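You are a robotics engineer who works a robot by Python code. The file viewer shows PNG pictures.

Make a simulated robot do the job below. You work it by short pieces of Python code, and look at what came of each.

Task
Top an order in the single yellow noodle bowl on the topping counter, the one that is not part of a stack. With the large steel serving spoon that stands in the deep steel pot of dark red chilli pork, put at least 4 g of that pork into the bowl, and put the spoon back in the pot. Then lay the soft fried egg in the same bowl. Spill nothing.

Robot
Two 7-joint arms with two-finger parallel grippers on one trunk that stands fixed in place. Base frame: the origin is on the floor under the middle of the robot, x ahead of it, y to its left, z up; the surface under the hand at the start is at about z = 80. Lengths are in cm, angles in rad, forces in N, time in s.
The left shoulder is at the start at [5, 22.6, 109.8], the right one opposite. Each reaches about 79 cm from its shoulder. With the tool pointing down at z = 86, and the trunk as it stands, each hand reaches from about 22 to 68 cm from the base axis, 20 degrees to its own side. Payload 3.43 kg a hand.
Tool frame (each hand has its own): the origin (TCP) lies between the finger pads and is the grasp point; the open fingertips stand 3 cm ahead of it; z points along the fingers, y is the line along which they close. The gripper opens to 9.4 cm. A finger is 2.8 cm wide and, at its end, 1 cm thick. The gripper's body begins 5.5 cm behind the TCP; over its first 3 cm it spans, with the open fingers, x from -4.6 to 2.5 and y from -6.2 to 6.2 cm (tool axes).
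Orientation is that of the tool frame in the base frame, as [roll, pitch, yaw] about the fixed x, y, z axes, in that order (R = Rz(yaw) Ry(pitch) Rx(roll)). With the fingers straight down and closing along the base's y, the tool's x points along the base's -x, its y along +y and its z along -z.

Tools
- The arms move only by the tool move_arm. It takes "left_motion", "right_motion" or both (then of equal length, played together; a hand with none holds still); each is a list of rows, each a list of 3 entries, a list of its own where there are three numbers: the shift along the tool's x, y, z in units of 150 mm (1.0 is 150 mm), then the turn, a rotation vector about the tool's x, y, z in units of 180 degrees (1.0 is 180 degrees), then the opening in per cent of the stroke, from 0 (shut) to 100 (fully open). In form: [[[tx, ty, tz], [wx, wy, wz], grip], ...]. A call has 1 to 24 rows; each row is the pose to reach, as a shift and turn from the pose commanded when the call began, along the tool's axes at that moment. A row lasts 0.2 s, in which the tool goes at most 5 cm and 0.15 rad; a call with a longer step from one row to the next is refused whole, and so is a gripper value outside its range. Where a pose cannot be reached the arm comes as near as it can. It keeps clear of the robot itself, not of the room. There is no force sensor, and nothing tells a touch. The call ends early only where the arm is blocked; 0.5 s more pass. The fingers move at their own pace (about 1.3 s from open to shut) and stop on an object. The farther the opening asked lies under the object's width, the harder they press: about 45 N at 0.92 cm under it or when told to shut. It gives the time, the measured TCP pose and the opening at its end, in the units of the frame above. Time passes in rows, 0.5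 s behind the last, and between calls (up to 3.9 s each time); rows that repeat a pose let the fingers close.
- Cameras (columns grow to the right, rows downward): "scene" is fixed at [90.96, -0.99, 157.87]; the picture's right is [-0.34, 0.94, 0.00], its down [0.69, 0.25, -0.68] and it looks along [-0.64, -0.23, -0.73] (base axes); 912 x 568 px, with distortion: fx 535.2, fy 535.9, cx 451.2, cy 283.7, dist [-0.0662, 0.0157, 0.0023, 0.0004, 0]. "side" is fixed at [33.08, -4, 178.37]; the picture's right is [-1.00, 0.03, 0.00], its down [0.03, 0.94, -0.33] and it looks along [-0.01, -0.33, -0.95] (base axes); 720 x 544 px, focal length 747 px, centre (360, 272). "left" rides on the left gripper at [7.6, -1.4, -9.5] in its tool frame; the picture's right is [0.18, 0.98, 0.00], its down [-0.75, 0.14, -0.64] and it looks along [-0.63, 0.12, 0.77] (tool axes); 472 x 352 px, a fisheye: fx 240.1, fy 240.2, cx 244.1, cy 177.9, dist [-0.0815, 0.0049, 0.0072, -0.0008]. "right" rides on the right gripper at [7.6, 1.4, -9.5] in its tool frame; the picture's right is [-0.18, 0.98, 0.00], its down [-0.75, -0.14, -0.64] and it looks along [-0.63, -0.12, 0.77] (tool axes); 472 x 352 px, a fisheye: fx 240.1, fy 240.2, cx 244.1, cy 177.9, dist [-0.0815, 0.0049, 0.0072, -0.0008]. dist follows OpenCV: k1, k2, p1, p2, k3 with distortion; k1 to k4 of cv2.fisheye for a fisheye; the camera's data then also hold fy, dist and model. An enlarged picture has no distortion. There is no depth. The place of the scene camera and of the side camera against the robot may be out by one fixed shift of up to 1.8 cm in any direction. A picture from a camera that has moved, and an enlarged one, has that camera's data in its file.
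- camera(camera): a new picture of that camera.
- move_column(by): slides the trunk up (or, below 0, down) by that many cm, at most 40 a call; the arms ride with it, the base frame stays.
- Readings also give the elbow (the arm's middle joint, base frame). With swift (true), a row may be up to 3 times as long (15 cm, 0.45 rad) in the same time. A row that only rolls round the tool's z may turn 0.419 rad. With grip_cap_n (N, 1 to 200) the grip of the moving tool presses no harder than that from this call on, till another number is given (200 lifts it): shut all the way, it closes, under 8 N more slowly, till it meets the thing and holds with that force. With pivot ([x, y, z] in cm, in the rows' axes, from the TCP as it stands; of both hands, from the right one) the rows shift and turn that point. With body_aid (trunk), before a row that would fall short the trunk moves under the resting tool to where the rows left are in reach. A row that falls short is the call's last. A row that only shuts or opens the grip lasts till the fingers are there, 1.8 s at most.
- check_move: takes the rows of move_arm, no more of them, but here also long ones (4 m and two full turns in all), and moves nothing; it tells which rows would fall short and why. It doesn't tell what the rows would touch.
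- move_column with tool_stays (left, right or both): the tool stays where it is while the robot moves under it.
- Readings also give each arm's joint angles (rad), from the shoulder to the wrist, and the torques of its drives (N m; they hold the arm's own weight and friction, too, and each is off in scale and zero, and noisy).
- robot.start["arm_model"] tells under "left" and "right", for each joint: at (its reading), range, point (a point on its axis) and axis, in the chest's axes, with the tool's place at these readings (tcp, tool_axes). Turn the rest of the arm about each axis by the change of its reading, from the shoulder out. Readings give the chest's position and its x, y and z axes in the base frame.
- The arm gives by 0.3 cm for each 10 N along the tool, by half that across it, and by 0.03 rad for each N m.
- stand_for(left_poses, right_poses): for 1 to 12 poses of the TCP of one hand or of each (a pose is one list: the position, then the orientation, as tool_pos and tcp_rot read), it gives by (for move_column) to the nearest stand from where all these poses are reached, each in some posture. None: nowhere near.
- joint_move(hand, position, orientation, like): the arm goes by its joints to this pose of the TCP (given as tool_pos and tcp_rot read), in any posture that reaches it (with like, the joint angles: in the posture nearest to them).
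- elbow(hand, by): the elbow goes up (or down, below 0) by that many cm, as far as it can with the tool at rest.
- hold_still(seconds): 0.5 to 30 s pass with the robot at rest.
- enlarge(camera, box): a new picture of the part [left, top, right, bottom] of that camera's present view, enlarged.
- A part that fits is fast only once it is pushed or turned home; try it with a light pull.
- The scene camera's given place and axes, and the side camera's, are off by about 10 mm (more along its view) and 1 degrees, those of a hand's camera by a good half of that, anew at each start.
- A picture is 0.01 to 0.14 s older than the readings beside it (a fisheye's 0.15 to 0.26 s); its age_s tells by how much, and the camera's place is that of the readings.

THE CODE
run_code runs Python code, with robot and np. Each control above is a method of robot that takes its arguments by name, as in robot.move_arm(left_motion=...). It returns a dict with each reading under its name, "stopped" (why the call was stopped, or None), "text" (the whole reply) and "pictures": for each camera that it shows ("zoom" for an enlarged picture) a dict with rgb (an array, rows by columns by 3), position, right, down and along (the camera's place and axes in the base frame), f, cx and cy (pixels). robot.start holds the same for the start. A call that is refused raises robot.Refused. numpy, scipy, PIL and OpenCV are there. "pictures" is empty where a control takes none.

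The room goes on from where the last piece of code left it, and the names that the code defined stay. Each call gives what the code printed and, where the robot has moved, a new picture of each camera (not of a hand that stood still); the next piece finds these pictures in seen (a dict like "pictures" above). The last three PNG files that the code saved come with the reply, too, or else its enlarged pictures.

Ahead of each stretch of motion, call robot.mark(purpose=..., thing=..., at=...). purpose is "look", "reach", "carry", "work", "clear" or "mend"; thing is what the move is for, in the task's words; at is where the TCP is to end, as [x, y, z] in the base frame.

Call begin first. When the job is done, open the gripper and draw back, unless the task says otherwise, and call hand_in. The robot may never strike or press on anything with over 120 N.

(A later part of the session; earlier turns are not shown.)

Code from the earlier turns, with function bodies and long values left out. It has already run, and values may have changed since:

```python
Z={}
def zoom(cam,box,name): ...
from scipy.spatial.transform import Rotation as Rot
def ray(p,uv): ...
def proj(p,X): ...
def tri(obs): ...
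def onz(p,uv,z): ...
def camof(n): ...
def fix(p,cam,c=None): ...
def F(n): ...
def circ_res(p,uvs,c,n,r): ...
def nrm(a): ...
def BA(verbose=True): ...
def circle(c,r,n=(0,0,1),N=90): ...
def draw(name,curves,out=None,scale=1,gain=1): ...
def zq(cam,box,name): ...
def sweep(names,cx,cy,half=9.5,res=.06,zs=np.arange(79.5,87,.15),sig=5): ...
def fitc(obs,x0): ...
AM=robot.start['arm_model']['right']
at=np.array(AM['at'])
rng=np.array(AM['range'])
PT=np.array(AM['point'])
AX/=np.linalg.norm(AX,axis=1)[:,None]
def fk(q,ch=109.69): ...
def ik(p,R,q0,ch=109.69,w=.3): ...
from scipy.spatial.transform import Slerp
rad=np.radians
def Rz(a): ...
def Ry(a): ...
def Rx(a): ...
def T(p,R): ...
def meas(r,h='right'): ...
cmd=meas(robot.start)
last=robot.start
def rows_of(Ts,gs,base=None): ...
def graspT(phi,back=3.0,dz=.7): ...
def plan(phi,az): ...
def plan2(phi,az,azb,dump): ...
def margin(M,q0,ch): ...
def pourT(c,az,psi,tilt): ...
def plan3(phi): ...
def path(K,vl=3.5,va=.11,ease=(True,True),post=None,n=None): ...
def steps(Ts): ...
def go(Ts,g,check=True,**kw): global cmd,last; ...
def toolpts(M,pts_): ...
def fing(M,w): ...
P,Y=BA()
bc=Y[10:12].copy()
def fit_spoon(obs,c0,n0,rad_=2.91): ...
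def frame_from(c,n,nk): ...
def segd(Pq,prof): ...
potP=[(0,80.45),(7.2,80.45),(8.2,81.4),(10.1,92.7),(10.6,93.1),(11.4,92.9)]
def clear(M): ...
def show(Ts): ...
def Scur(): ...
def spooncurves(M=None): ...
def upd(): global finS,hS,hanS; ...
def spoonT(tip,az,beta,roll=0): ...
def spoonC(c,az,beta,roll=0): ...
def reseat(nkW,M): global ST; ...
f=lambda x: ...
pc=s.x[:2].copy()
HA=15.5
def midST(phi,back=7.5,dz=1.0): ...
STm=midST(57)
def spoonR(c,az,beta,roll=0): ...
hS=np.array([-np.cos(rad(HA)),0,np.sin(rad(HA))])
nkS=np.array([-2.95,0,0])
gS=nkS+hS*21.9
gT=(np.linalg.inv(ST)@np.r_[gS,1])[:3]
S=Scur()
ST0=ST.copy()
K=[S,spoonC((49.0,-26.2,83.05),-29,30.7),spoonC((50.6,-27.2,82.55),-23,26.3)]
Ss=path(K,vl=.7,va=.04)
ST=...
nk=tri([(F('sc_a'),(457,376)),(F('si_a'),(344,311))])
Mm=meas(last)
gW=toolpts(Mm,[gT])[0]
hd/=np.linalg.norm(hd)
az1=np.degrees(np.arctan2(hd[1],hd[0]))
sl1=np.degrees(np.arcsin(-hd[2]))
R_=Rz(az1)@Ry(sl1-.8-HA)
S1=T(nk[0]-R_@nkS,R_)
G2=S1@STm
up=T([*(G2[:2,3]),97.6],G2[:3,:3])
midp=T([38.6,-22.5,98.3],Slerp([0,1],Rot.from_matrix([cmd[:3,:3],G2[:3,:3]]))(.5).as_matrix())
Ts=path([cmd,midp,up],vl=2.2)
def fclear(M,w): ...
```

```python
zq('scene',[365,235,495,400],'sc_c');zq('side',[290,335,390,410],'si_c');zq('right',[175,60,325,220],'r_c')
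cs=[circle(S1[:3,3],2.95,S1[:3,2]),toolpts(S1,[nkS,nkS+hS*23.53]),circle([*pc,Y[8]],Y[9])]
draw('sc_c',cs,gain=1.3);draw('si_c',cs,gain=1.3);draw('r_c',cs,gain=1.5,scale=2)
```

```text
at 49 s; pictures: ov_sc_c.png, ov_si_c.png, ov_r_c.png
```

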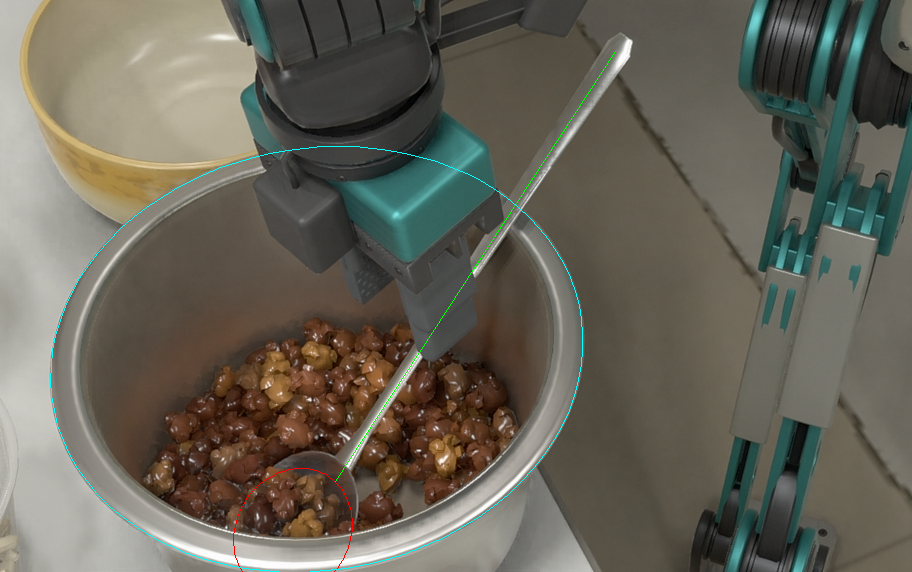

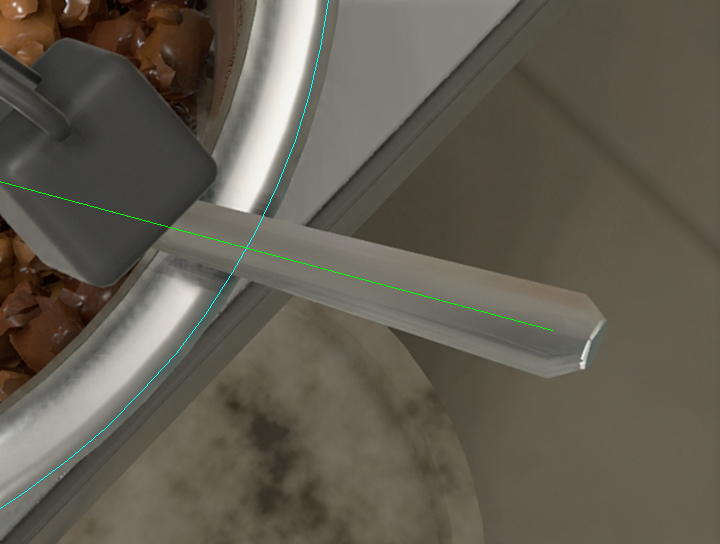

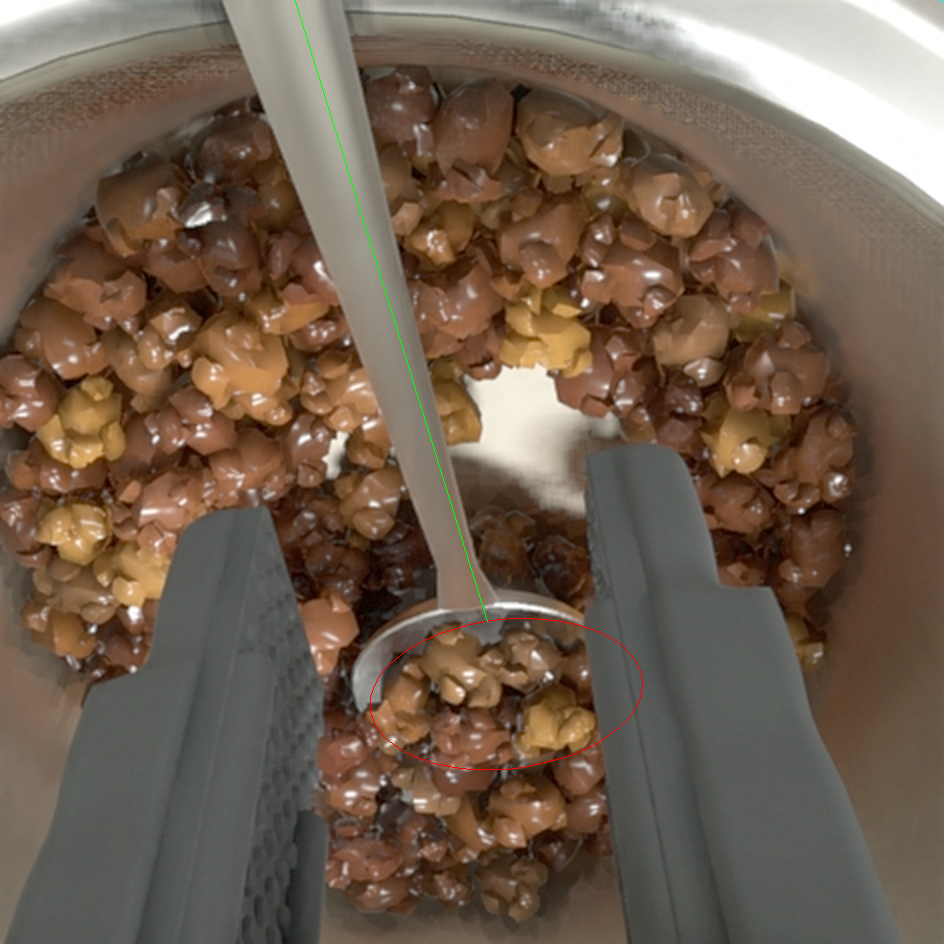

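```python
nk=tri([(F('sc_c'),(343,464)),(F('r_c'),(234,303))]);E=tri([(F('sc_c'),(627,37)),(F('si_c'),(594,345))]);print(nk,E)
hd=nk[0]-E[0];print(np.linalg.norm(hd));hd/=np.linalg.norm(hd)
az1=np.degrees(np.arctan2(hd[1],hd[0]));sl1=np.degrees(np.arcsin(-hd[2]));print(az1,sl1)
R_=Rz(az1)@Ry(sl1-HA);S1=T(nk[0]-R_@nkS,R_)
STm=midST(57,back=7.3,dz=1.0);G2=S1@STm;print(S1[:3,3],G2[:3,3],(np.linalg.inv(meas(last))@G2)[:3,3],fclear(G2,3.0))
assert nk[1].max()<.3 and abs(np.linalg.norm(nk[0]-E[0])-23.5)<.7
G2c=G2.copy();G2c[:3,3]+=[-.04,-.06,.05]
Ts=path([cmd,G2c],vl=2.0);n=len(Ts)
r=go(Ts+[G2c,G2c],list(np.linspace(35,27,n))+[0,0])
ST=STm.copy();finS=toolpts(ST,[(x,y,3) for x in(-1.4,0,1.4) for y in(-1.4,1.4)])
```

```text
(array([ 47.24, -26.59,  84.79]), array([0.05, 0.05])) (array([ 31.04, -18.67,  99.91]), array([0.01, 0.01]))
23.531344655086293
-26.044989761376627 39.97662596426297
[ 49.65 -27.77  83.57] [ 42.32 -24.18  90.48] [ 0.6  -0.23  5.2 ] 1.4564799348831516
7 rows; steps (np.float64(1.6253475209035302), 0.004785712524806799)
t 55.0 stopped None pos [ 42.23 -24.22  90.5 ] err [-0.05  0.02 -0.03] deg [-0.14 -0.1  -0.06] w 1.09
 q [-0.988, 2.332, 0.785, 1.841, -1.133, 1.197, -1.925] tau [11.86, 2.37, 5.66, -2.32, 0.1, 0.01, 0.01] chest [0.08, 0.01, 109.65]
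at 55 s; pictures: scene, right, side
```

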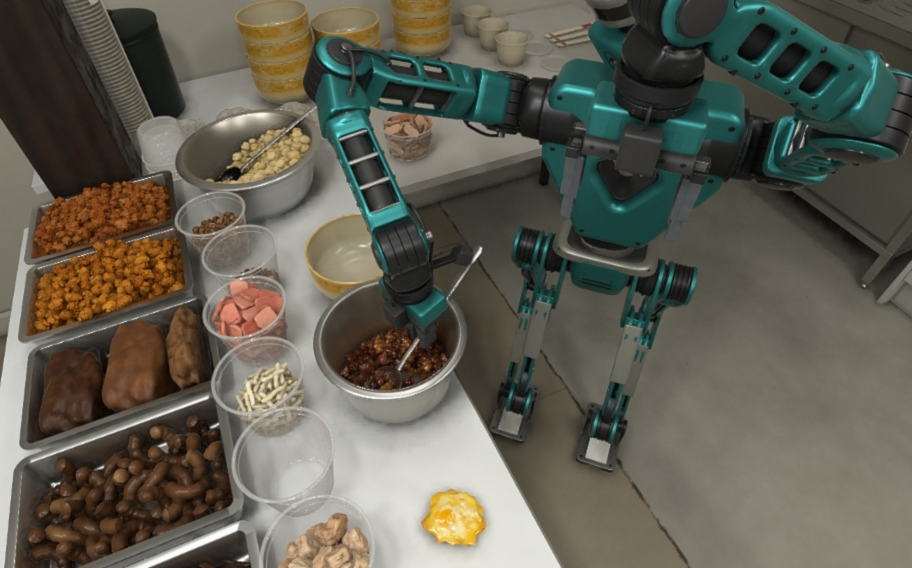

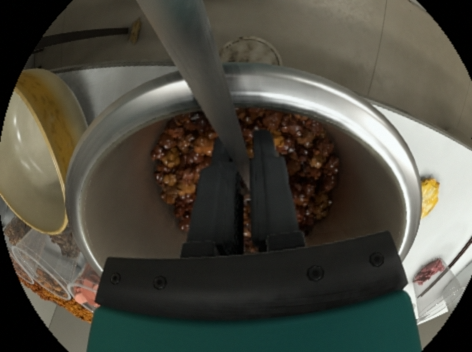

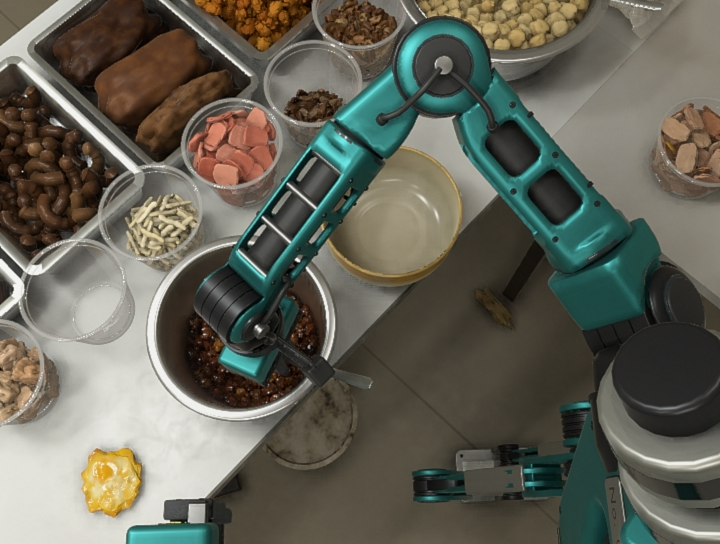

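```python
print(robot.camera(camera='right')['right_width'])
K=[Scur(),spoonC((50.0,-27.95,84.9),-26,23.5),spoonC((50.4,-28.1,87.2),-27,15.5),spoonC((50.3,-28.3,90.3),-30,5.5),spoonC((49.4,-28.6,93.5),-36,0)]
Ts=path(K,vl=1.1,va=.06,post=ST);show(Ts)
assert min(clear(M)[0][1] for M in Ts[2:])>.35
robot.mark(purpose='carry',thing='chilli pork in the spoon',at=Ts[-1][:3,3].tolist())
r=go(Ts,0)
zq('scene',[320,255,480,400],'sc_a');zq('side',[150,250,320,400],'si_a')
for n in['sc_a','si_a']: draw(n,spooncurves(),gain=1.3)
```

```text
Traceback (most recent call last):
  File "code41", line 2, in <module>
    print(robot.camera(camera='right')['right_width'])
          ~~~~~~~~~~~~~~~~~~~~~~~~~~~~^^^^^^^^^^^^^^^
KeyError: 'right_width'
at 59 s; pictures: none, as the robot has not moved
```

```python
K=[Scur(),spoonC((50.0,-27.95,84.9),-26,23.5),spoonC((50.4,-28.1,87.2),-27,15.5),spoonC((50.3,-28.3,90.3),-30,5.5),spoonC((49.4,-28.6,93.5),-36,0)]
Ts=path(K,vl=1.1,va=.06,post=ST);show(Ts)
assert min(clear(M)[0][1] for M in Ts[2:])>.35
robot.mark(purpose='carry',thing='chilli pork in the spoon',at=Ts[-1][:3,3].tolist())
r=go(Ts,0)
zq('scene',[320,255,480,400],'sc_a');zq('side',[150,250,320,400],'si_a')
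for n in['sc_a','si_a']: draw(n,spooncurves(),gain=1.3)
```

```text
tip [ 52.11 -29.03  82.77] ypr [-26.  24.   0.] clear [1.93 0.74 2.17] low 82.4 tcp [ 42.39 -24.28  90.86]
tip [ 52.35 -29.1   83.54] ypr [-26.  24.   0.] clear [2.25 1.27 2.44] low 83.1 tcp [ 42.54 -24.32  91.51]
tip [ 52.61 -29.2   84.58] ypr [-26.  22.  -0.] clear [2.16 1.58 2.6 ] low 84.1 tcp [ 42.56 -24.26  92.15]
tip [ 52.83 -29.3   85.68] ypr [-27.  18.  -0.] clear [2.1  1.41 2.59] low 85.1 tcp [ 42.41 -24.08  92.5 ]
tip [ 52.91 -29.41  86.78] ypr [-27.  14.  -0.] clear [2.18 1.3  2.54] low 86.0 tcp [ 42.18 -23.9   92.89]
tip [ 52.9  -29.52  87.91] ypr [-28.  11.  -0.] clear [2.34 1.25 2.48] low 87.0 tcp [ 41.96 -23.71  93.29]
tip [ 52.87 -29.63  89.04] ypr [-29.   8.  -0.] clear [2.52 1.29 2.45] low 88.0 tcp [ 41.78 -23.5   93.71]
tip [ 52.8  -29.76  90.14] ypr [-30.   5.   0.] clear [2.73 1.53 2.47] low 89.0 tcp [ 41.67 -23.3   94.24]
tip [ 52.6  -29.92  91.23] ypr [-32.   3.   0.] clear [3.04 1.9  2.45] low 90.0 tcp [ 41.52 -23.09  94.87]
tip [ 52.25 -30.09  92.32] ypr [-34.   1.   0.] clear [3.47 2.36 2.38] low 91.0 tcp [ 41.32 -22.84  95.55]
tip [ 51.92 -30.24  93.13] ypr [-35.   0.   0.] clear [3.84 2.79 2.31] low 91.7 tcp [ 41.15 -22.65  96.12]
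tip [ 51.75 -30.31  93.5 ] ypr [-36.   0.   0.] clear [4.02 3.01 2.28] low 92.1 tcp [ 41.08 -22.55  96.4 ]
12 rows; steps (np.float64(0.756583619163308), 0.06541353188652908)
t 61.9 stopped None pos [ 41.09 -22.47  96.26] err [ 0.01  0.08 -0.14] deg [-0.22  0.14  0.12] w 0.66
 q [-0.756, 2.389, 0.785, 2.149, -1.473, 1.215, -1.314] tau [10.72, 1.95, 5.37, -3.26, -0.41, 0.01, -0.02] chest [0.09, -0.0, 109.7]
at 62 s; pictures: scene, right, side, ov_sc_a.png, ov_si_a.png
```

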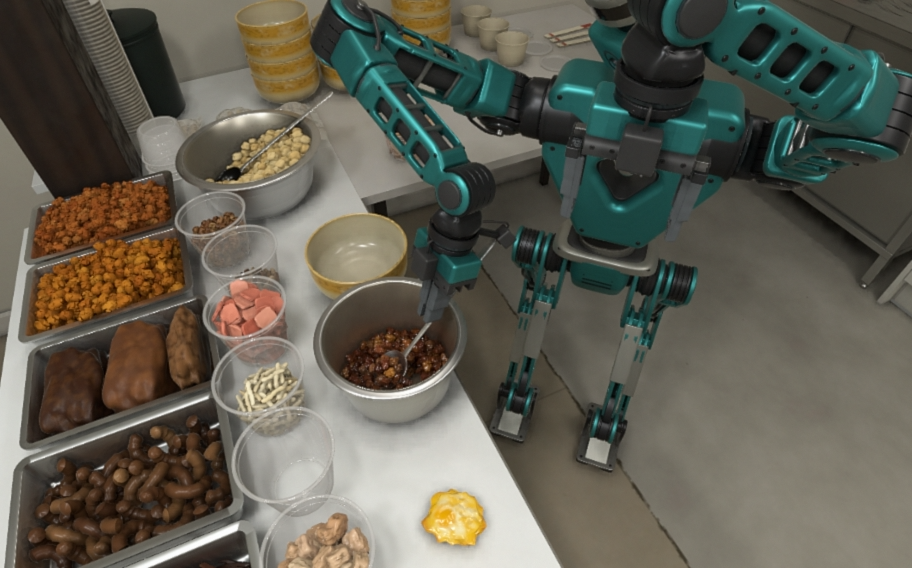

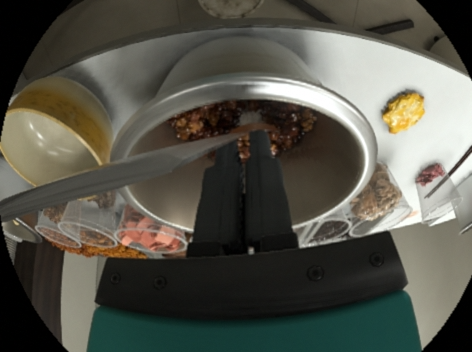

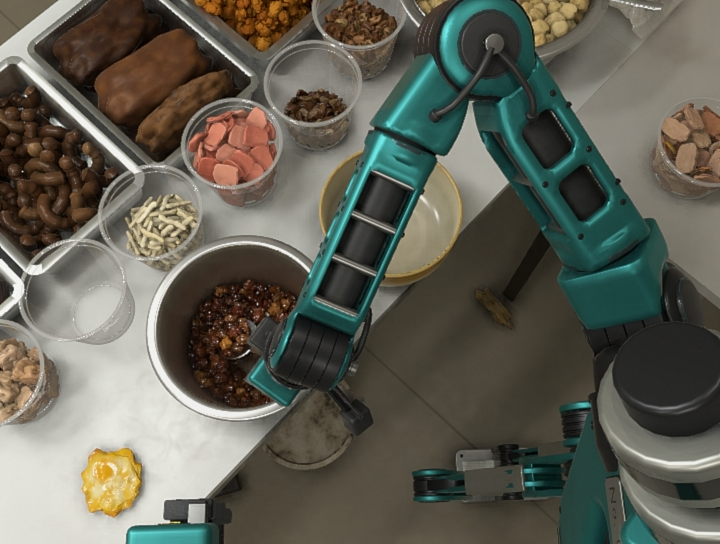

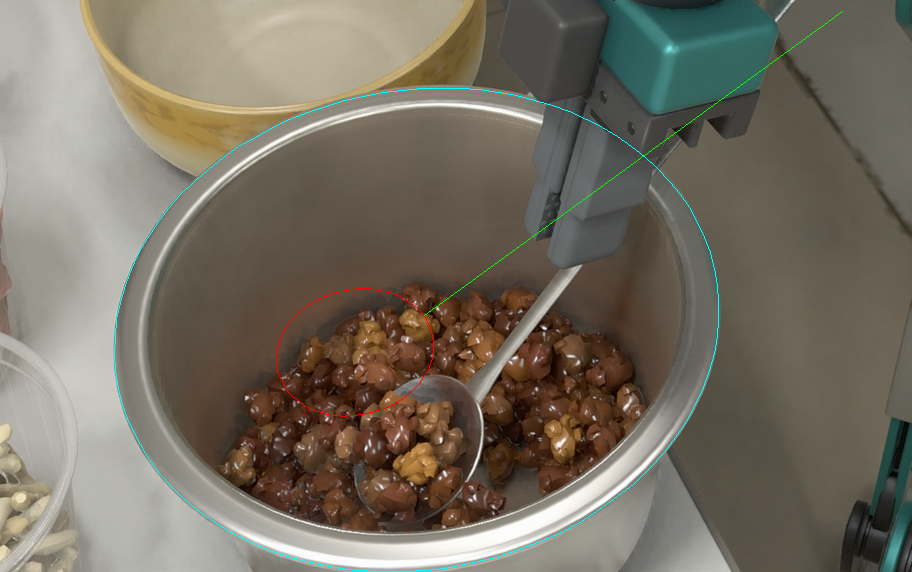

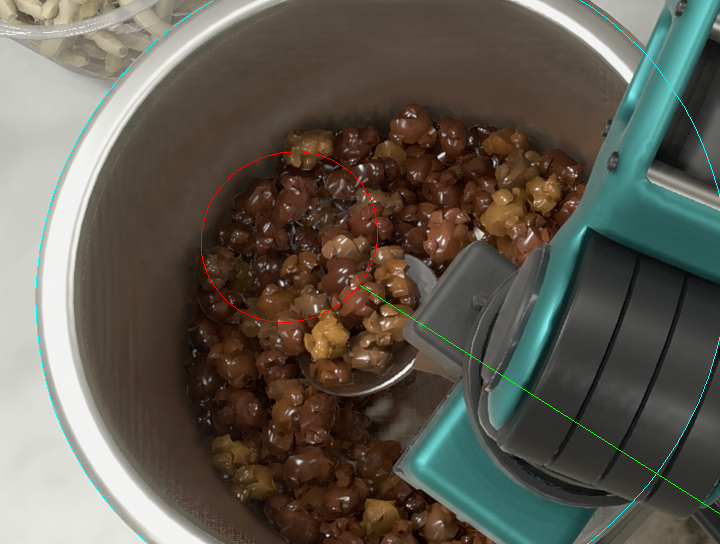

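```python
zq('scene',[365,320,440,390],'sc_b');zq('side',[200,305,275,380],'si_b');zq('scene',[400,190,540,340],'sc_g')
for n in['sc_b','si_b','sc_g']: draw(n,[spooncurves()[2]],gain=1.4)
```

```text
at 66 s; pictures: ov_sc_b.png, ov_si_b.png, ov_sc_g.png
```

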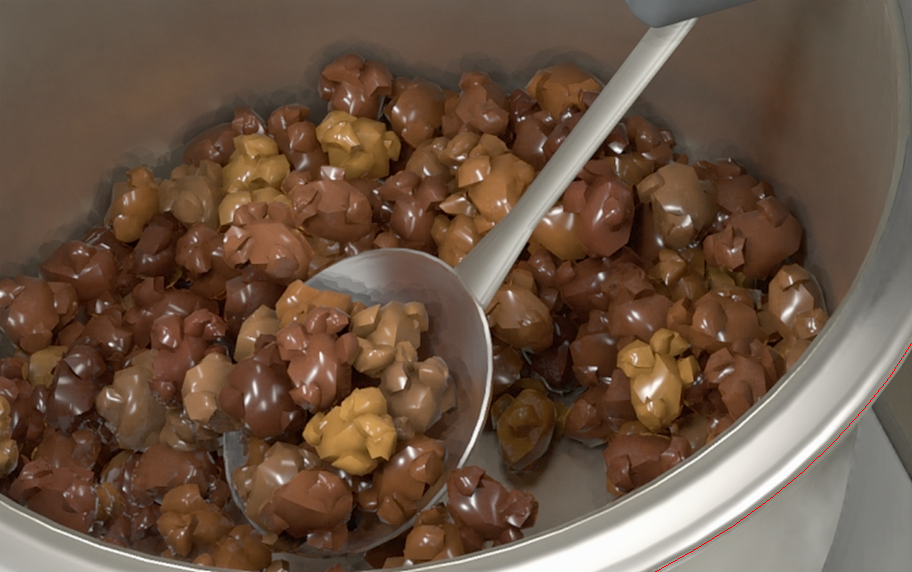

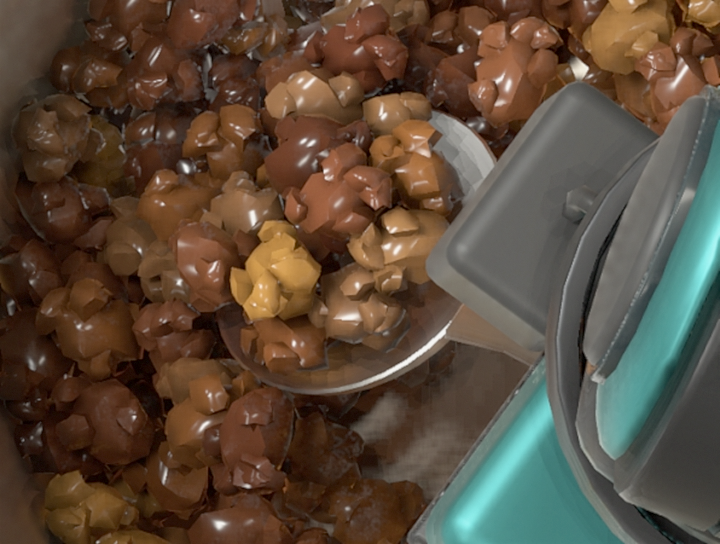

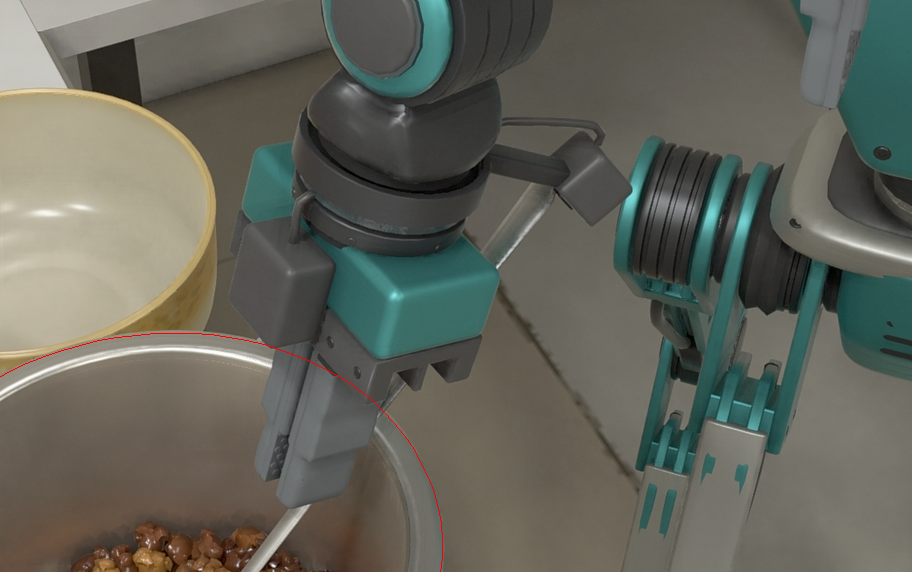

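```python
Mm=meas(last);Mi=np.linalg.inv(Mm)
c,n,e=fit_spoon({'sc_b':[(395,248),(350,256),(315,274),(440,260),(480,305),(492,360),(485,425),(455,478),(400,530),(330,555),(255,528),(226,465)],'si_b':[(440,112),(475,133),(494,158),(455,325),(420,358),(370,386),(320,395),(265,380),(228,345)]},np.array([47.5,-27,88]),Rz(-36)@Ry(28)[:,2],2.98)
nk=tri([(F('sc_b'),(470,287)),(F('si_b'),(468,305))]);print(c,n,np.degrees(np.arccos(n[2])),e,nk)
Z['r_d']=seen['right']
# handle line: cut of the planes through it in the hand picture and in the scene picture
def plane(p,a,b):
    o,d1=ray(p,a);_,d2=ray(p,b);nn=np.cross(d1,d2);return o,nn/np.linalg.norm(nn)
o1,n1=plane(F('r_d'),(2,210),(200,148));o2,n2=plane(F('sc_g'),(262,556),(535,203))
dl=np.cross(n1,n2);dl/=np.linalg.norm(dl);dl*=-np.sign(dl[2])
p0=np.linalg.solve(np.array([n1,n2,dl]),[n1@o1,n2@o2,dl@nk[0]]);print('line',p0,dl,'slope',np.degrees(np.arcsin(-dl[2])),np.degrees(np.arctan2(dl[1],dl[0])))
for s_ in[0,4,6,8,10,15,20,23.5]: print(s_,(Mi@np.r_[p0-dl*s_,1])[:3])
print('phi',np.degrees(np.arccos(dl@Mm[:3,2])))
zq('right',[0,90,300,260],'r_e');draw('r_e',[[p0-dl*s_ for s_ in np.arange(0,17,.5)]],gain=1.5,scale=2)
```

```text
[ 48.04 -27.32  85.57] [ 0.35 -0.3   0.89] 27.711172492686718 0.13955659830087092 (array([ 45.83, -25.83,  87.1 ]), array([0.04, 0.04]))
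line [ 46.36 -25.69  87.48] [ 0.61 -0.41 -0.68] slope 42.721404223782706 -34.317814920385054
0 [-3.26  0.46 10.22]
4 [-1.26  0.39  6.75]
6 [-0.27  0.35  5.02]
8 [0.73 0.31 3.28]
10 [1.73 0.27 1.55]
15 [ 4.22  0.18 -2.78]
20 [ 6.71  0.08 -7.12]
23.5 [  8.45   0.01 -10.15]
phi 29.91936423322434
at 70 s; pictures: ov_r_e.png
```

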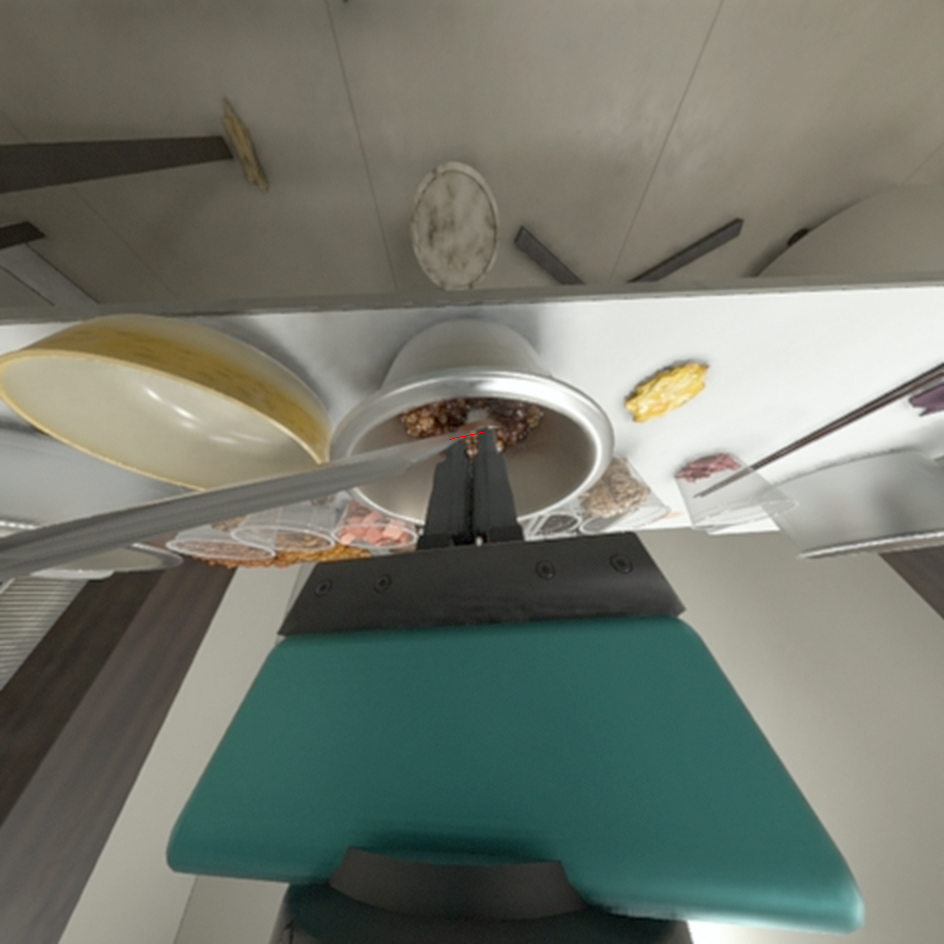

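```python
rec={'start':([0.148,2.185,0.62,1.85,-0.677,1.993,-2.499],[3.35,6.04,3.44,-4.57,-0.03,-0.04,0.06]),
'A':([-0.394,2.351,0.634,2.073,-0.817,1.346,-1.852],[8.34,3.57,4.39,-3.79,0.01,-0.08,-0.01]),
'B':([-0.527,2.361,0.557,2.178,-0.969,1.136,-1.787],[8.49,3.24,4.43,-3.35,0.07,-0.02,-0.01]),
'C':([-0.625,2.429,0.754,1.644,-0.401,1.874,-2.231],[10.38,3.44,4.8,-3.3,0.48,0.3,0.03]),
'D':([-0.606,2.368,0.719,1.915,-0.648,1.545,-2.185],[8.7,2.72,4.5,-3.93,-0.09,-0.38,-0.09]),
'E':([-0.742,2.505,0.981,2.389,-1.391,1.241,-1.009],[8.2,1.17,4.53,-2.37,-0.62,-0.42,-0.06]),
'F':([-0.717,2.417,1.086,2.314,-1.295,1.382,-1.152],[8.7,1.9,4.47,-3.78,-0.4,0.12,0.04]),
'G':([-0.78,2.231,1.009,2.323,-1.33,1.353,-1.456],[7.39,2.95,4.38,-3.99,-0.68,-0.53,-0.26]),
'H':([-0.967,2.316,0.904,1.765,-1.087,1.365,-1.97],[12.01,2.02,6.04,-2.17,-0.01,-0.08,0.08]),
'I':([-0.988,2.332,0.785,1.841,-1.133,1.197,-1.925],[11.86,2.37,5.66,-2.32,0.1,0.01,0.01]),
'J':([-0.756,2.389,0.785,2.149,-1.473,1.215,-1.314],[10.72,1.95,5.37,-3.26,-0.41,0.01,-0.02])}
def axes(q):
    R=np.eye(3);out=[]
    for i in range(7): out.append(R@AX[i]);R=R@Rot.from_rotvec(AX[i]*(q[i]-at[i])).as_matrix()
    return np.array(out)
def feats(q):
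    p,R,js=fk(q);a=axes(q);up=np.array([0,0,.01]);cols=[]
    tq=lambda pt,n:np.array([a[i]@np.cross(pt-js[i],up) if i<n else 0 for i in range(7)])
    W=js[5];cols=[tq(js[3],3),tq(W,4),tq(W+R[:,2]*10,7),tq(W+R[:,0]*10,7)-tq(W,7),tq(.5*(js[3]+W),4)]
    return np.array(cols).T
free=['start','A','B','C','H','I']
A=np.vstack([np.c_[feats(np.array(rec[k][0])),np.eye(7)] for k in free]);b=np.concatenate([rec[k][1] for k in free]);wt=np.tile([1,1,1,1,4,4,4],len(free))
x=np.linalg.lstsq(np.vstack([A*wt[:,None],np.c_[np.zeros((7,5)),np.eye(7)*.7]]),np.r_[b*wt,np.zeros(7)],rcond=None)[0];print(x)
for k,(q,t) in rec.items():
    q=np.array(q);res=np.array(t)-np.c_[feats(q),np.eye(7)]@x;p,R,js=fk(q);a=axes(q)
    Mw=-np.linalg.solve(a[4:],res[4:]);J=np.array([np.r_[np.cross(a[i],(js[5]-js[i])/100),a[i]] for i in range(7)])
    Fw=np.linalg.lstsq(J[:4,:3],-res[:4]-J[:4,3:]@Mw,rcond=None)[0]
    Mt=Mw+np.cross((js[5]-p)/100,Fw)
    print(k,res,'ext M at wrist (tool axes)',R.T@Mw,'F',Fw,'M tcp',R.T@Mt)
print(proj(F('sc_a'),nk[0]))
```

```text
[15.45  4.64 10.91  0.02 10.04 -0.21 -0.44 -0.24 -0.22 -0.05 -0.07  0.03]
start [-0.44 -0.34 -0.18 -0.22  0.02  0.03  0.03] ext M at wrist (tool axes) [ 0.01 -0.05 -0.03] F [-0.95  0.84 -0.09] M tcp [ 0.17 -0.23 -0.03]
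A [ 0.23 -0.03 -0.11  0.18 -0.02 -0.03 -0.04] ext M at wrist (tool axes) [0.02 0.02 0.04] F [1.12 0.49 0.19] M tcp [0.21 0.16 0.04]
B [-0.11 -0.02 -0.   -0.3   0.04  0.03 -0.04] ext M at wrist (tool axes) [-0.02 -0.07  0.04] F [-1.44  0.03 -0.25] M tcp [-0.14 -0.31  0.04]
C [-0.15  0.32 -0.04  0.34  0.02 -0.02  0.  ] ext M at wrist (tool axes) [ 0.03 -0.   -0.  ] F [ 0.46 -0.94  0.66] M tcp [-0.12  0.02 -0.  ]
D [-0.94 -0.39 -0.38 -0.56 -0.39 -0.55 -0.12] ext M at wrist (tool axes) [0.22 0.63 0.12] F [-3.14  0.68  3.11] M tcp [ 0.22 -0.16  0.12]
E [-0.29  0.43  0.46  0.49 -0.32 -0.49 -0.09] ext M at wrist (tool axes) [ 0.58 -0.    0.09] F [ 1.11 -1.92  2.5 ] M tcp [0.4  0.49 0.09]
F [ 0.28  0.66  0.09 -0.35 -0.07  0.08  0.01] ext M at wrist (tool axes) [-0.05  0.1  -0.01] F [-1.25 -2.85 -0.81] M tcp [-0.63  0.15 -0.01]
G [-0.97  0.53 -0.42 -1.3  -0.46 -0.47 -0.29] ext M at wrist (tool axes) [0.51 0.35 0.29] F [-7.7  -2.47  3.32] M tcp [-0.51 -0.68  0.29]
H [ 0.17 -0.32  0.16  0.18 -0.09 -0.06  0.05] ext M at wrist (tool axes) [ 0.02  0.12 -0.05] F [ 2.05  0.58 -0.11] M tcp [ 0.28  0.42 -0.05]
I [ 0.19  0.17  0.06 -0.28  0.03  0.04 -0.02] ext M at wrist (tool axes) [-0.02 -0.05  0.02] F [-1.51 -0.23 -0.47] M tcp [-0.19 -0.28  0.02]
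J [ 0.74 -0.18  0.41 -0.52 -0.07  0.   -0.05] ext M at wrist (tool axes) [0.01 0.06 0.05] F [-0.83  0.7  -2.31] M tcp [ 0.02 -0.27  0.05]
[[472.47 393.87]]
at 70 s; pictures: none, as the robot has not moved
```

```python
hh=np.array([np.cos(rad(HA)),0,-np.sin(rad(HA))]);uu=np.array([np.sin(rad(HA)),0,np.cos(rad(HA))]);vv=np.array([0,1.,0])
def flatST(psi,sg,s=19.5,dz=0.):
    z=np.cos(rad(psi))*hh+np.sin(rad(psi))*vv;y=sg*uu;R=np.stack([np.cross(y,z),y,z],1)
    return T(nkS-hh*s-z*dz,R)
# fast closed-form scan of the elbow circle
import time
def fkb(Q,ch):
    n=len(Q);R=np.tile(np.eye(3),(n,1,1));t=np.zeros((n,3));js=[];ax=[]
    for i in range(7):
        js.append(R@PT[i]+t);ax.append(R@AX[i])
        Ri=Rot.from_rotvec(np.outer(Q[:,i]-at[i],AX[i])).as_matrix();t=t+np.einsum('nij,nj->ni',R,PT[i]-Ri@PT[i]);R=R@Ri
    c=np.array([0,0,ch]);return R@np.array(AM['tcp'])+t+c,R@np.array(AM['tool_axes']).T,np.stack(js,1)+c,np.stack(ax,1)
rs=np.random.RandomState(0);Q0=rng[:,0]+(rng[:,1]-rng[:,0])*rs.rand(70,7)
def ikall(M,ch=109.7,Qs=None,it=45):
    Q=(Q0 if Qs is None else Qs).copy()
    for _ in range(it):
        p,R,js,ax=fkb(Q,ch)
        e=np.c_[(M[:3,3]-p)/25,Rot.from_matrix(M[:3,:3]@R.transpose(0,2,1)).as_rotvec()]
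        J=np.concatenate([np.cross(ax,p[:,None]-js)/25,ax],2).transpose(0,2,1)
        dq=np.einsum('nji,nj->ni',J,np.linalg.solve(J@J.transpose(0,2,1)+.003*np.eye(6),e[...,None])[...,0])
        Q=np.clip(Q+dq*np.minimum(1,.5/(np.abs(dq).max(1,keepdims=True)+1e-9)),rng[:,0],rng[:,1])
    ok=np.linalg.norm(e,axis=1)<.004;m=np.minimum(Q-rng[:,0],rng[:,1]-Q).min(1)
    return Q[ok],m[ok],js[ok]
def best(M,ch=109.7):
    Q,m,js=ikall(M,ch)
    k=(js[:,3,2]>97)&~((js[:,3,1]>-24)&(js[:,3,0]<22)) if len(Q) else []
    return m[k].max() if np.any(k) else -1
t0=time.time()
print('grasp, by azimuth of the resting spoon')
for psi in [-90,-60,-30,0,30,60,90]:
    for sg in(1,-1):
        print(psi,sg,np.array([best(spoonC((48,-27.3,85),a,23)@flatST(psi,sg)) for a in(-90,-60,-35,0,30,60)]),
              'level',np.array([best(spoonC((48,-27.3,96),a,0)@flatST(psi,sg)) for a in(-90,-60,-35,0,30,60)]))
print(time.time()-t0)
```

```text
grasp, by azimuth of the resting spoon
-90 1 [-1.   -1.   -1.   -1.   -1.    0.05] level [-1.   -1.   -1.    0.   -1.    0.02]
-90 -1 [-1.   -1.   -1.   -1.   -1.    0.05] level [-1.   -1.   -1.    0.   -1.    0.02]
-60 1 [-1.  -1.   0.  -1.  -1.   0.1] level [-1.   -1.    0.   -1.   -1.    0.19]
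-60 -1 [-1.   -1.    0.03 -1.   -1.    0.1 ] level [-1.   -1.    0.   -1.   -1.    0.19]
-30 1 [-1.   0.   0.3 -1.  -1.   0.4] level [-1.   -1.    0.   -1.   -1.    0.44]
-30 -1 [-1.    0.17  0.29 -1.   -1.    0.4 ] level [-1.   -1.    0.   -1.   -1.    0.48]
0 1 [ 0.    0.08 -1.   -1.    0.12  0.57] level [-1.    0.03 -1.   -1.    0.15  0.49]
0 -1 [ 0.    0.37 -1.   -1.    0.12  0.81] level [-1.    0.   -1.   -1.    0.15  0.68]
30 1 [ 0.25  0.   -1.   -1.    0.47  0.18] level [ 0.    0.   -1.   -1.    0.36  0.12]
30 -1 [ 0.07  0.13 -1.   -1.    0.5   0.34] level [ 0.05  0.02 -1.   -1.    0.42  0.13]
60 1 [ 0.   -1.   -1.    0.21  0.35 -1.  ] level [ 0.   -1.   -1.    0.1   0.24 -1.  ]
60 -1 [ 0.26 -1.   -1.    0.21  0.48 -1.  ] level [ 0.2  -1.   -1.    0.1   0.39 -1.  ]
90 1 [ 0.27 -1.    0.03  0.52 -1.   -1.  ] level [ 0.24 -1.   -1.    0.19 -1.   -1.  ]
90 -1 [ 0.27 -1.    0.03  0.54 -1.   -1.  ] level [ 0.23 -1.   -1.    0.4  -1.   -1.  ]
11.612262487411499
at 70 s; pictures: none, as the robot has not moved
```

```python
azs=(-15,0,15,30,45,60)
for psi in [0,20,40,60]:
    for sg in(1,-1):
        X=flatST(psi,sg,20.5)
        print(psi,sg,'level',np.array([best(spoonR((*bc,91.5),a,0)@X) for a in azs]),'pitch85',np.array([best(spoonR((*bc,87.5),a,85)@X) for a in azs]))
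        print('      b30 r+105',np.array([best(spoonR((*bc,87.5),a,30,105)@X) for a in azs]),'r-105',np.array([best(spoonR((*bc,87.5),a,30,-105)@X) for a in azs]))
```

```text
0 1 level [-1.    0.14  0.25  0.28  0.27 -1.  ] pitch85 [0.19 0.27 0.23 0.28 0.26 0.25]
      b30 r+105 [-1.    0.02  0.27  0.22  0.16  0.33] r-105 [-1.    0.07  0.17  0.19  0.27  0.32]
0 -1 level [-1.    0.15  0.2   0.13  0.05 -1.  ] pitch85 [0.1  0.2  0.2  0.26 0.18 0.28]
      b30 r+105 [-1.    0.02  0.05  0.11  0.2   0.28] r-105 [-1.    0.07  0.26  0.3   0.24  0.33]
20 1 level [ 0.12  0.25  0.26  0.22 -1.   -1.  ] pitch85 [0.27 0.28 0.26 0.16 0.2  0.05]
      b30 r+105 [-1.   -1.    0.17  0.07  0.18  0.33] r-105 [-1.    0.04  0.1   0.28  0.25  0.36]
20 -1 level [ 0.07  0.25  0.16  0.06 -1.   -1.  ] pitch85 [0.36 0.28 0.19 0.17 0.15 0.12]
      b30 r+105 [-1.   -1.    0.05  0.11  0.2   0.34] r-105 [-1.    0.03  0.24  0.43  0.46  0.38]
40 1 level [ 0.27  0.26  0.22 -1.   -1.   -1.  ] pitch85 [0.34 0.08 0.06 0.05 0.04 0.2 ]
      b30 r+105 [-1.   -1.    0.08  0.12  0.22  0.2 ] r-105 [-1.    0.03  0.18  0.34  0.22  0.33]
40 -1 level [ 0.25  0.25  0.11 -1.   -1.   -1.  ] pitch85 [0.31 0.16 0.14 0.06 0.03 0.05]
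      b30 r+105 [-1.   -1.    0.08  0.13  0.22  0.29] r-105 [-1.    0.03  0.18  0.34  0.51  0.59]
60 1 level [ 0.31  0.2   0.02 -1.   -1.   -1.  ] pitch85 [ 0.35  0.13 -1.   -1.   -1.   -1.  ]
      b30 r+105 [-1.   -1.    0.01  0.11  0.16  0.23] r-105 [0.02 0.07 0.15 0.24 0.36 0.4 ]
60 -1 level [ 0.25  0.13 -1.   -1.   -1.   -1.  ] pitch85 [ 0.31  0.17 -1.   -1.   -1.   -1.  ]
      b30 r+105 [-1.   -1.    0.1   0.19  0.25  0.31] r-105 [0.02 0.07 0.15 0.24 0.35 0.43]
at 70 s; pictures: none, as the robot has not moved
```

```python
cS=c.copy();azc=-35.;slc=43.
def yawed(M,a,cen=cS): return T(cen,np.eye(3))@T([0,0,0],Rz(a))@T(-cen,np.eye(3))@M
def plan4(az,psi,azb,azd,azr):
    X=flatST(psi,1,20.3);M1=yawed(cmd,az-azc)
    Gf=spoonC((48,-27.3,85.3),az,22.5)@X;pre=T(Gf[:3,3]-8*Gf[:3,2],Gf[:3,:3])
    sl=Slerp([0,1],Rot.from_matrix([M1[:3,:3],Gf[:3,:3]]))
    K=[yawed(cmd,(az-azc)/2),M1,T(M1[:3,3]+[0,0,8],M1[:3,:3]),T(.5*(M1[:3,3]+pre[:3,3])+[0,0,9],sl(.5).as_matrix()),pre,Gf]
    K+=[spoonC(p,a,b)@X for p,a,b in [((49,-26.8,90),az,8),((47.5,-27.5,96),az,4),((37.5,-35.5,96),(az+azb)/2,4),((*bc,94),azb,6)]]
    K+=[spoonT((*bc,z),a,b)@X for z,a,b in [(87,azb,30),(85,(azb+azd)/2,60),(84.5,azd,90),(88,azb,45)]]
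    K+=[spoonC(p,a,b)@X for p,a,b in [((36,-37,97),azr,30),((48,-27,95),azr,28),((50.5,-26.5,83.5),azr,25)]]
    K+=[T(K[-1][:3,3]-8*K[-1][:3,2],K[-1][:3,:3])]
    return K
for pr in [(25,30,5,0,15),(25,25,10,5,20),(20,35,0,-5,10),(30,20,10,10,22),(15,45,-5,-10,5)]:
    K=plan4(*pr);q=np.array(last['right_joint angles']);ms=[]
    for M in K:
        q,e=ik(M[:3,3],M[:3,:3],q);m,q2=margin(M,q,109.7);ms.append(m)
        if m>0:q=q2
    print(pr,np.array(ms));print(robot.check_move(right_motion=rows_of(K,[0]*len(K)))['text'])
```

```text
(25, 30, 5, 0, 15) [ 0.27  0.2   0.19  0.37  0.4   0.38  0.38  0.36  0.33  0.16  0.07 -0.01  0.25  0.17  0.35  0.28  0.21  0.29]
right hand would fall short: row 13, 14 (row 13: joint 1, 6 at its end (1 is at the shoulder); short by 13.4 cm and 0.559 rad; another posture of the arm reaches the last pose; with body_aid the robot looks for a place from which the rows are in reach)
(25, 25, 10, 5, 20) [ 0.27  0.2   0.19  0.38  0.42  0.32  0.32  0.31  0.34  0.15  0.06 -0.05  0.24  0.17  0.35  0.33  0.25  0.34]
right hand would fall short: row 12, 13, 14 (row 12: joint 1, 6 at its end (1 is at the shoulder); short by 2.5 cm and 0.105 rad; another posture of the arm reaches the last pose; with body_aid the robot looks for a place from which the rows are in reach)
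(20, 35, 0, -5, 10) [0.27 0.34 0.31 0.39 0.42 0.33 0.31 0.29 0.29 0.17 0.09 0.03 0.27 0.17 0.35 0.23 0.16 0.24]
right hand would fall short: row 13, 14 (row 13: joint 1, 6 at its end (1 is at the shoulder); short by 6.8 cm and 0.279 rad; another posture of the arm reaches the last pose; with body_aid the robot looks for a place from which the rows are in reach)
(30, 20, 10, 10, 22) [ 0.27  0.07  0.07  0.37  0.41  0.37  0.38  0.38  0.35  0.18  0.08 -0.06  0.24  0.17  0.35  0.31  0.23  0.3 ]
right hand would fall short: row 12, 13, 14 (row 12: joint 1, 6 at its end (1 is at the shoulder); short by 3.0 cm and 0.122 rad; another posture of the arm reaches the last pose; with body_aid the robot looks for a place from which the rows are in reach)
(15, 45, -5, -10, 5) [0.27 0.32 0.41 0.4  0.42 0.33 0.3  0.28 0.27 0.15 0.1  0.1  0.28 0.17 0.35 0.22 0.18 0.27]
every row is in reach
at 80 s; pictures: scene, side
```

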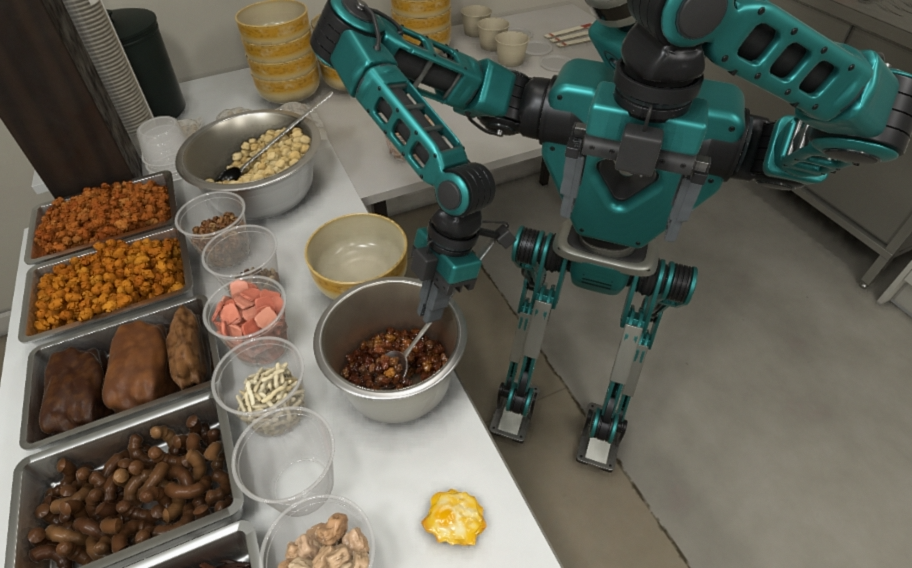

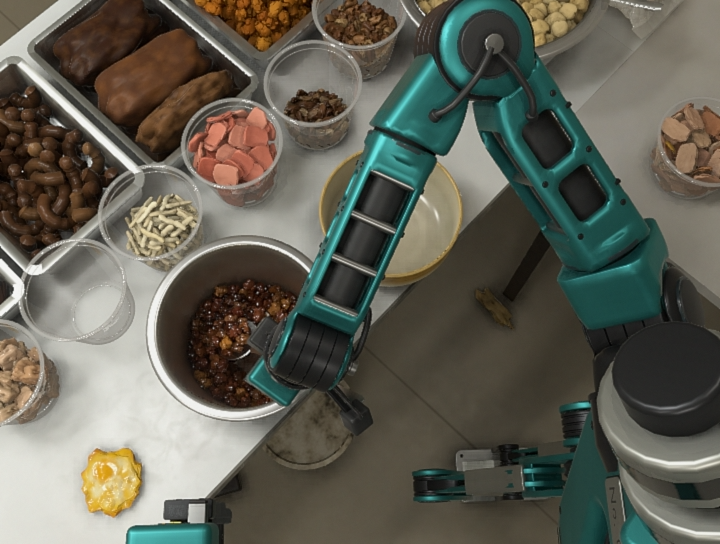

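```python
M1=yawed(cmd,50);N=11
w_=np.r_[.35,.75,np.ones(N-4),.75,.35];u_=np.cumsum(w_)/w_.sum()
Ts=[]
for u in u_:
    M=yawed(cmd,50*u);M[2,3]-=.7*max(0,(u-.5)/.5);Ts.append(M)
print([round(fclear(M,.7),1) for M in Ts])
robot.mark(purpose='mend',thing='turn the spoon in the pot for a hold across its flat faces',at=Ts[-1][:3,3].tolist())
r=go(Ts,0)
zq('scene',[320,225,480,400],'sc_a');zq('side',[150,230,380,400],'si_a')
for n in['sc_a','si_a']: draw(n,[spooncurves()[2]],gain=1.3)
```

```text
[np.float64(2.3), np.float64(2.4), np.float64(2.5), np.float64(2.6), np.float64(2.6), np.float64(2.7), np.float64(2.6), np.float64(2.6), np.float64(2.5), np.float64(2.4), np.float64(2.3)]
11 rows; steps (np.float64(0.814543339881891), 0.0948548506518658)
t 82.8 stopped None pos [ 40.01 -29.58  95.65] err [ 0.1   0.01 -0.05] deg [ 0.09  0.2  -0.18] w 0.66
 q [-0.639, 1.915, 0.674, 2.19, -1.518, 1.166, -2.525] tau [7.31, 5.7, 6.29, -2.22, -0.28, -0.3, 0.09] chest [0.08, 0.01, 109.7]
at 83 s; pictures: scene, right, side, ov_sc_a.png, ov_si_a.png
```

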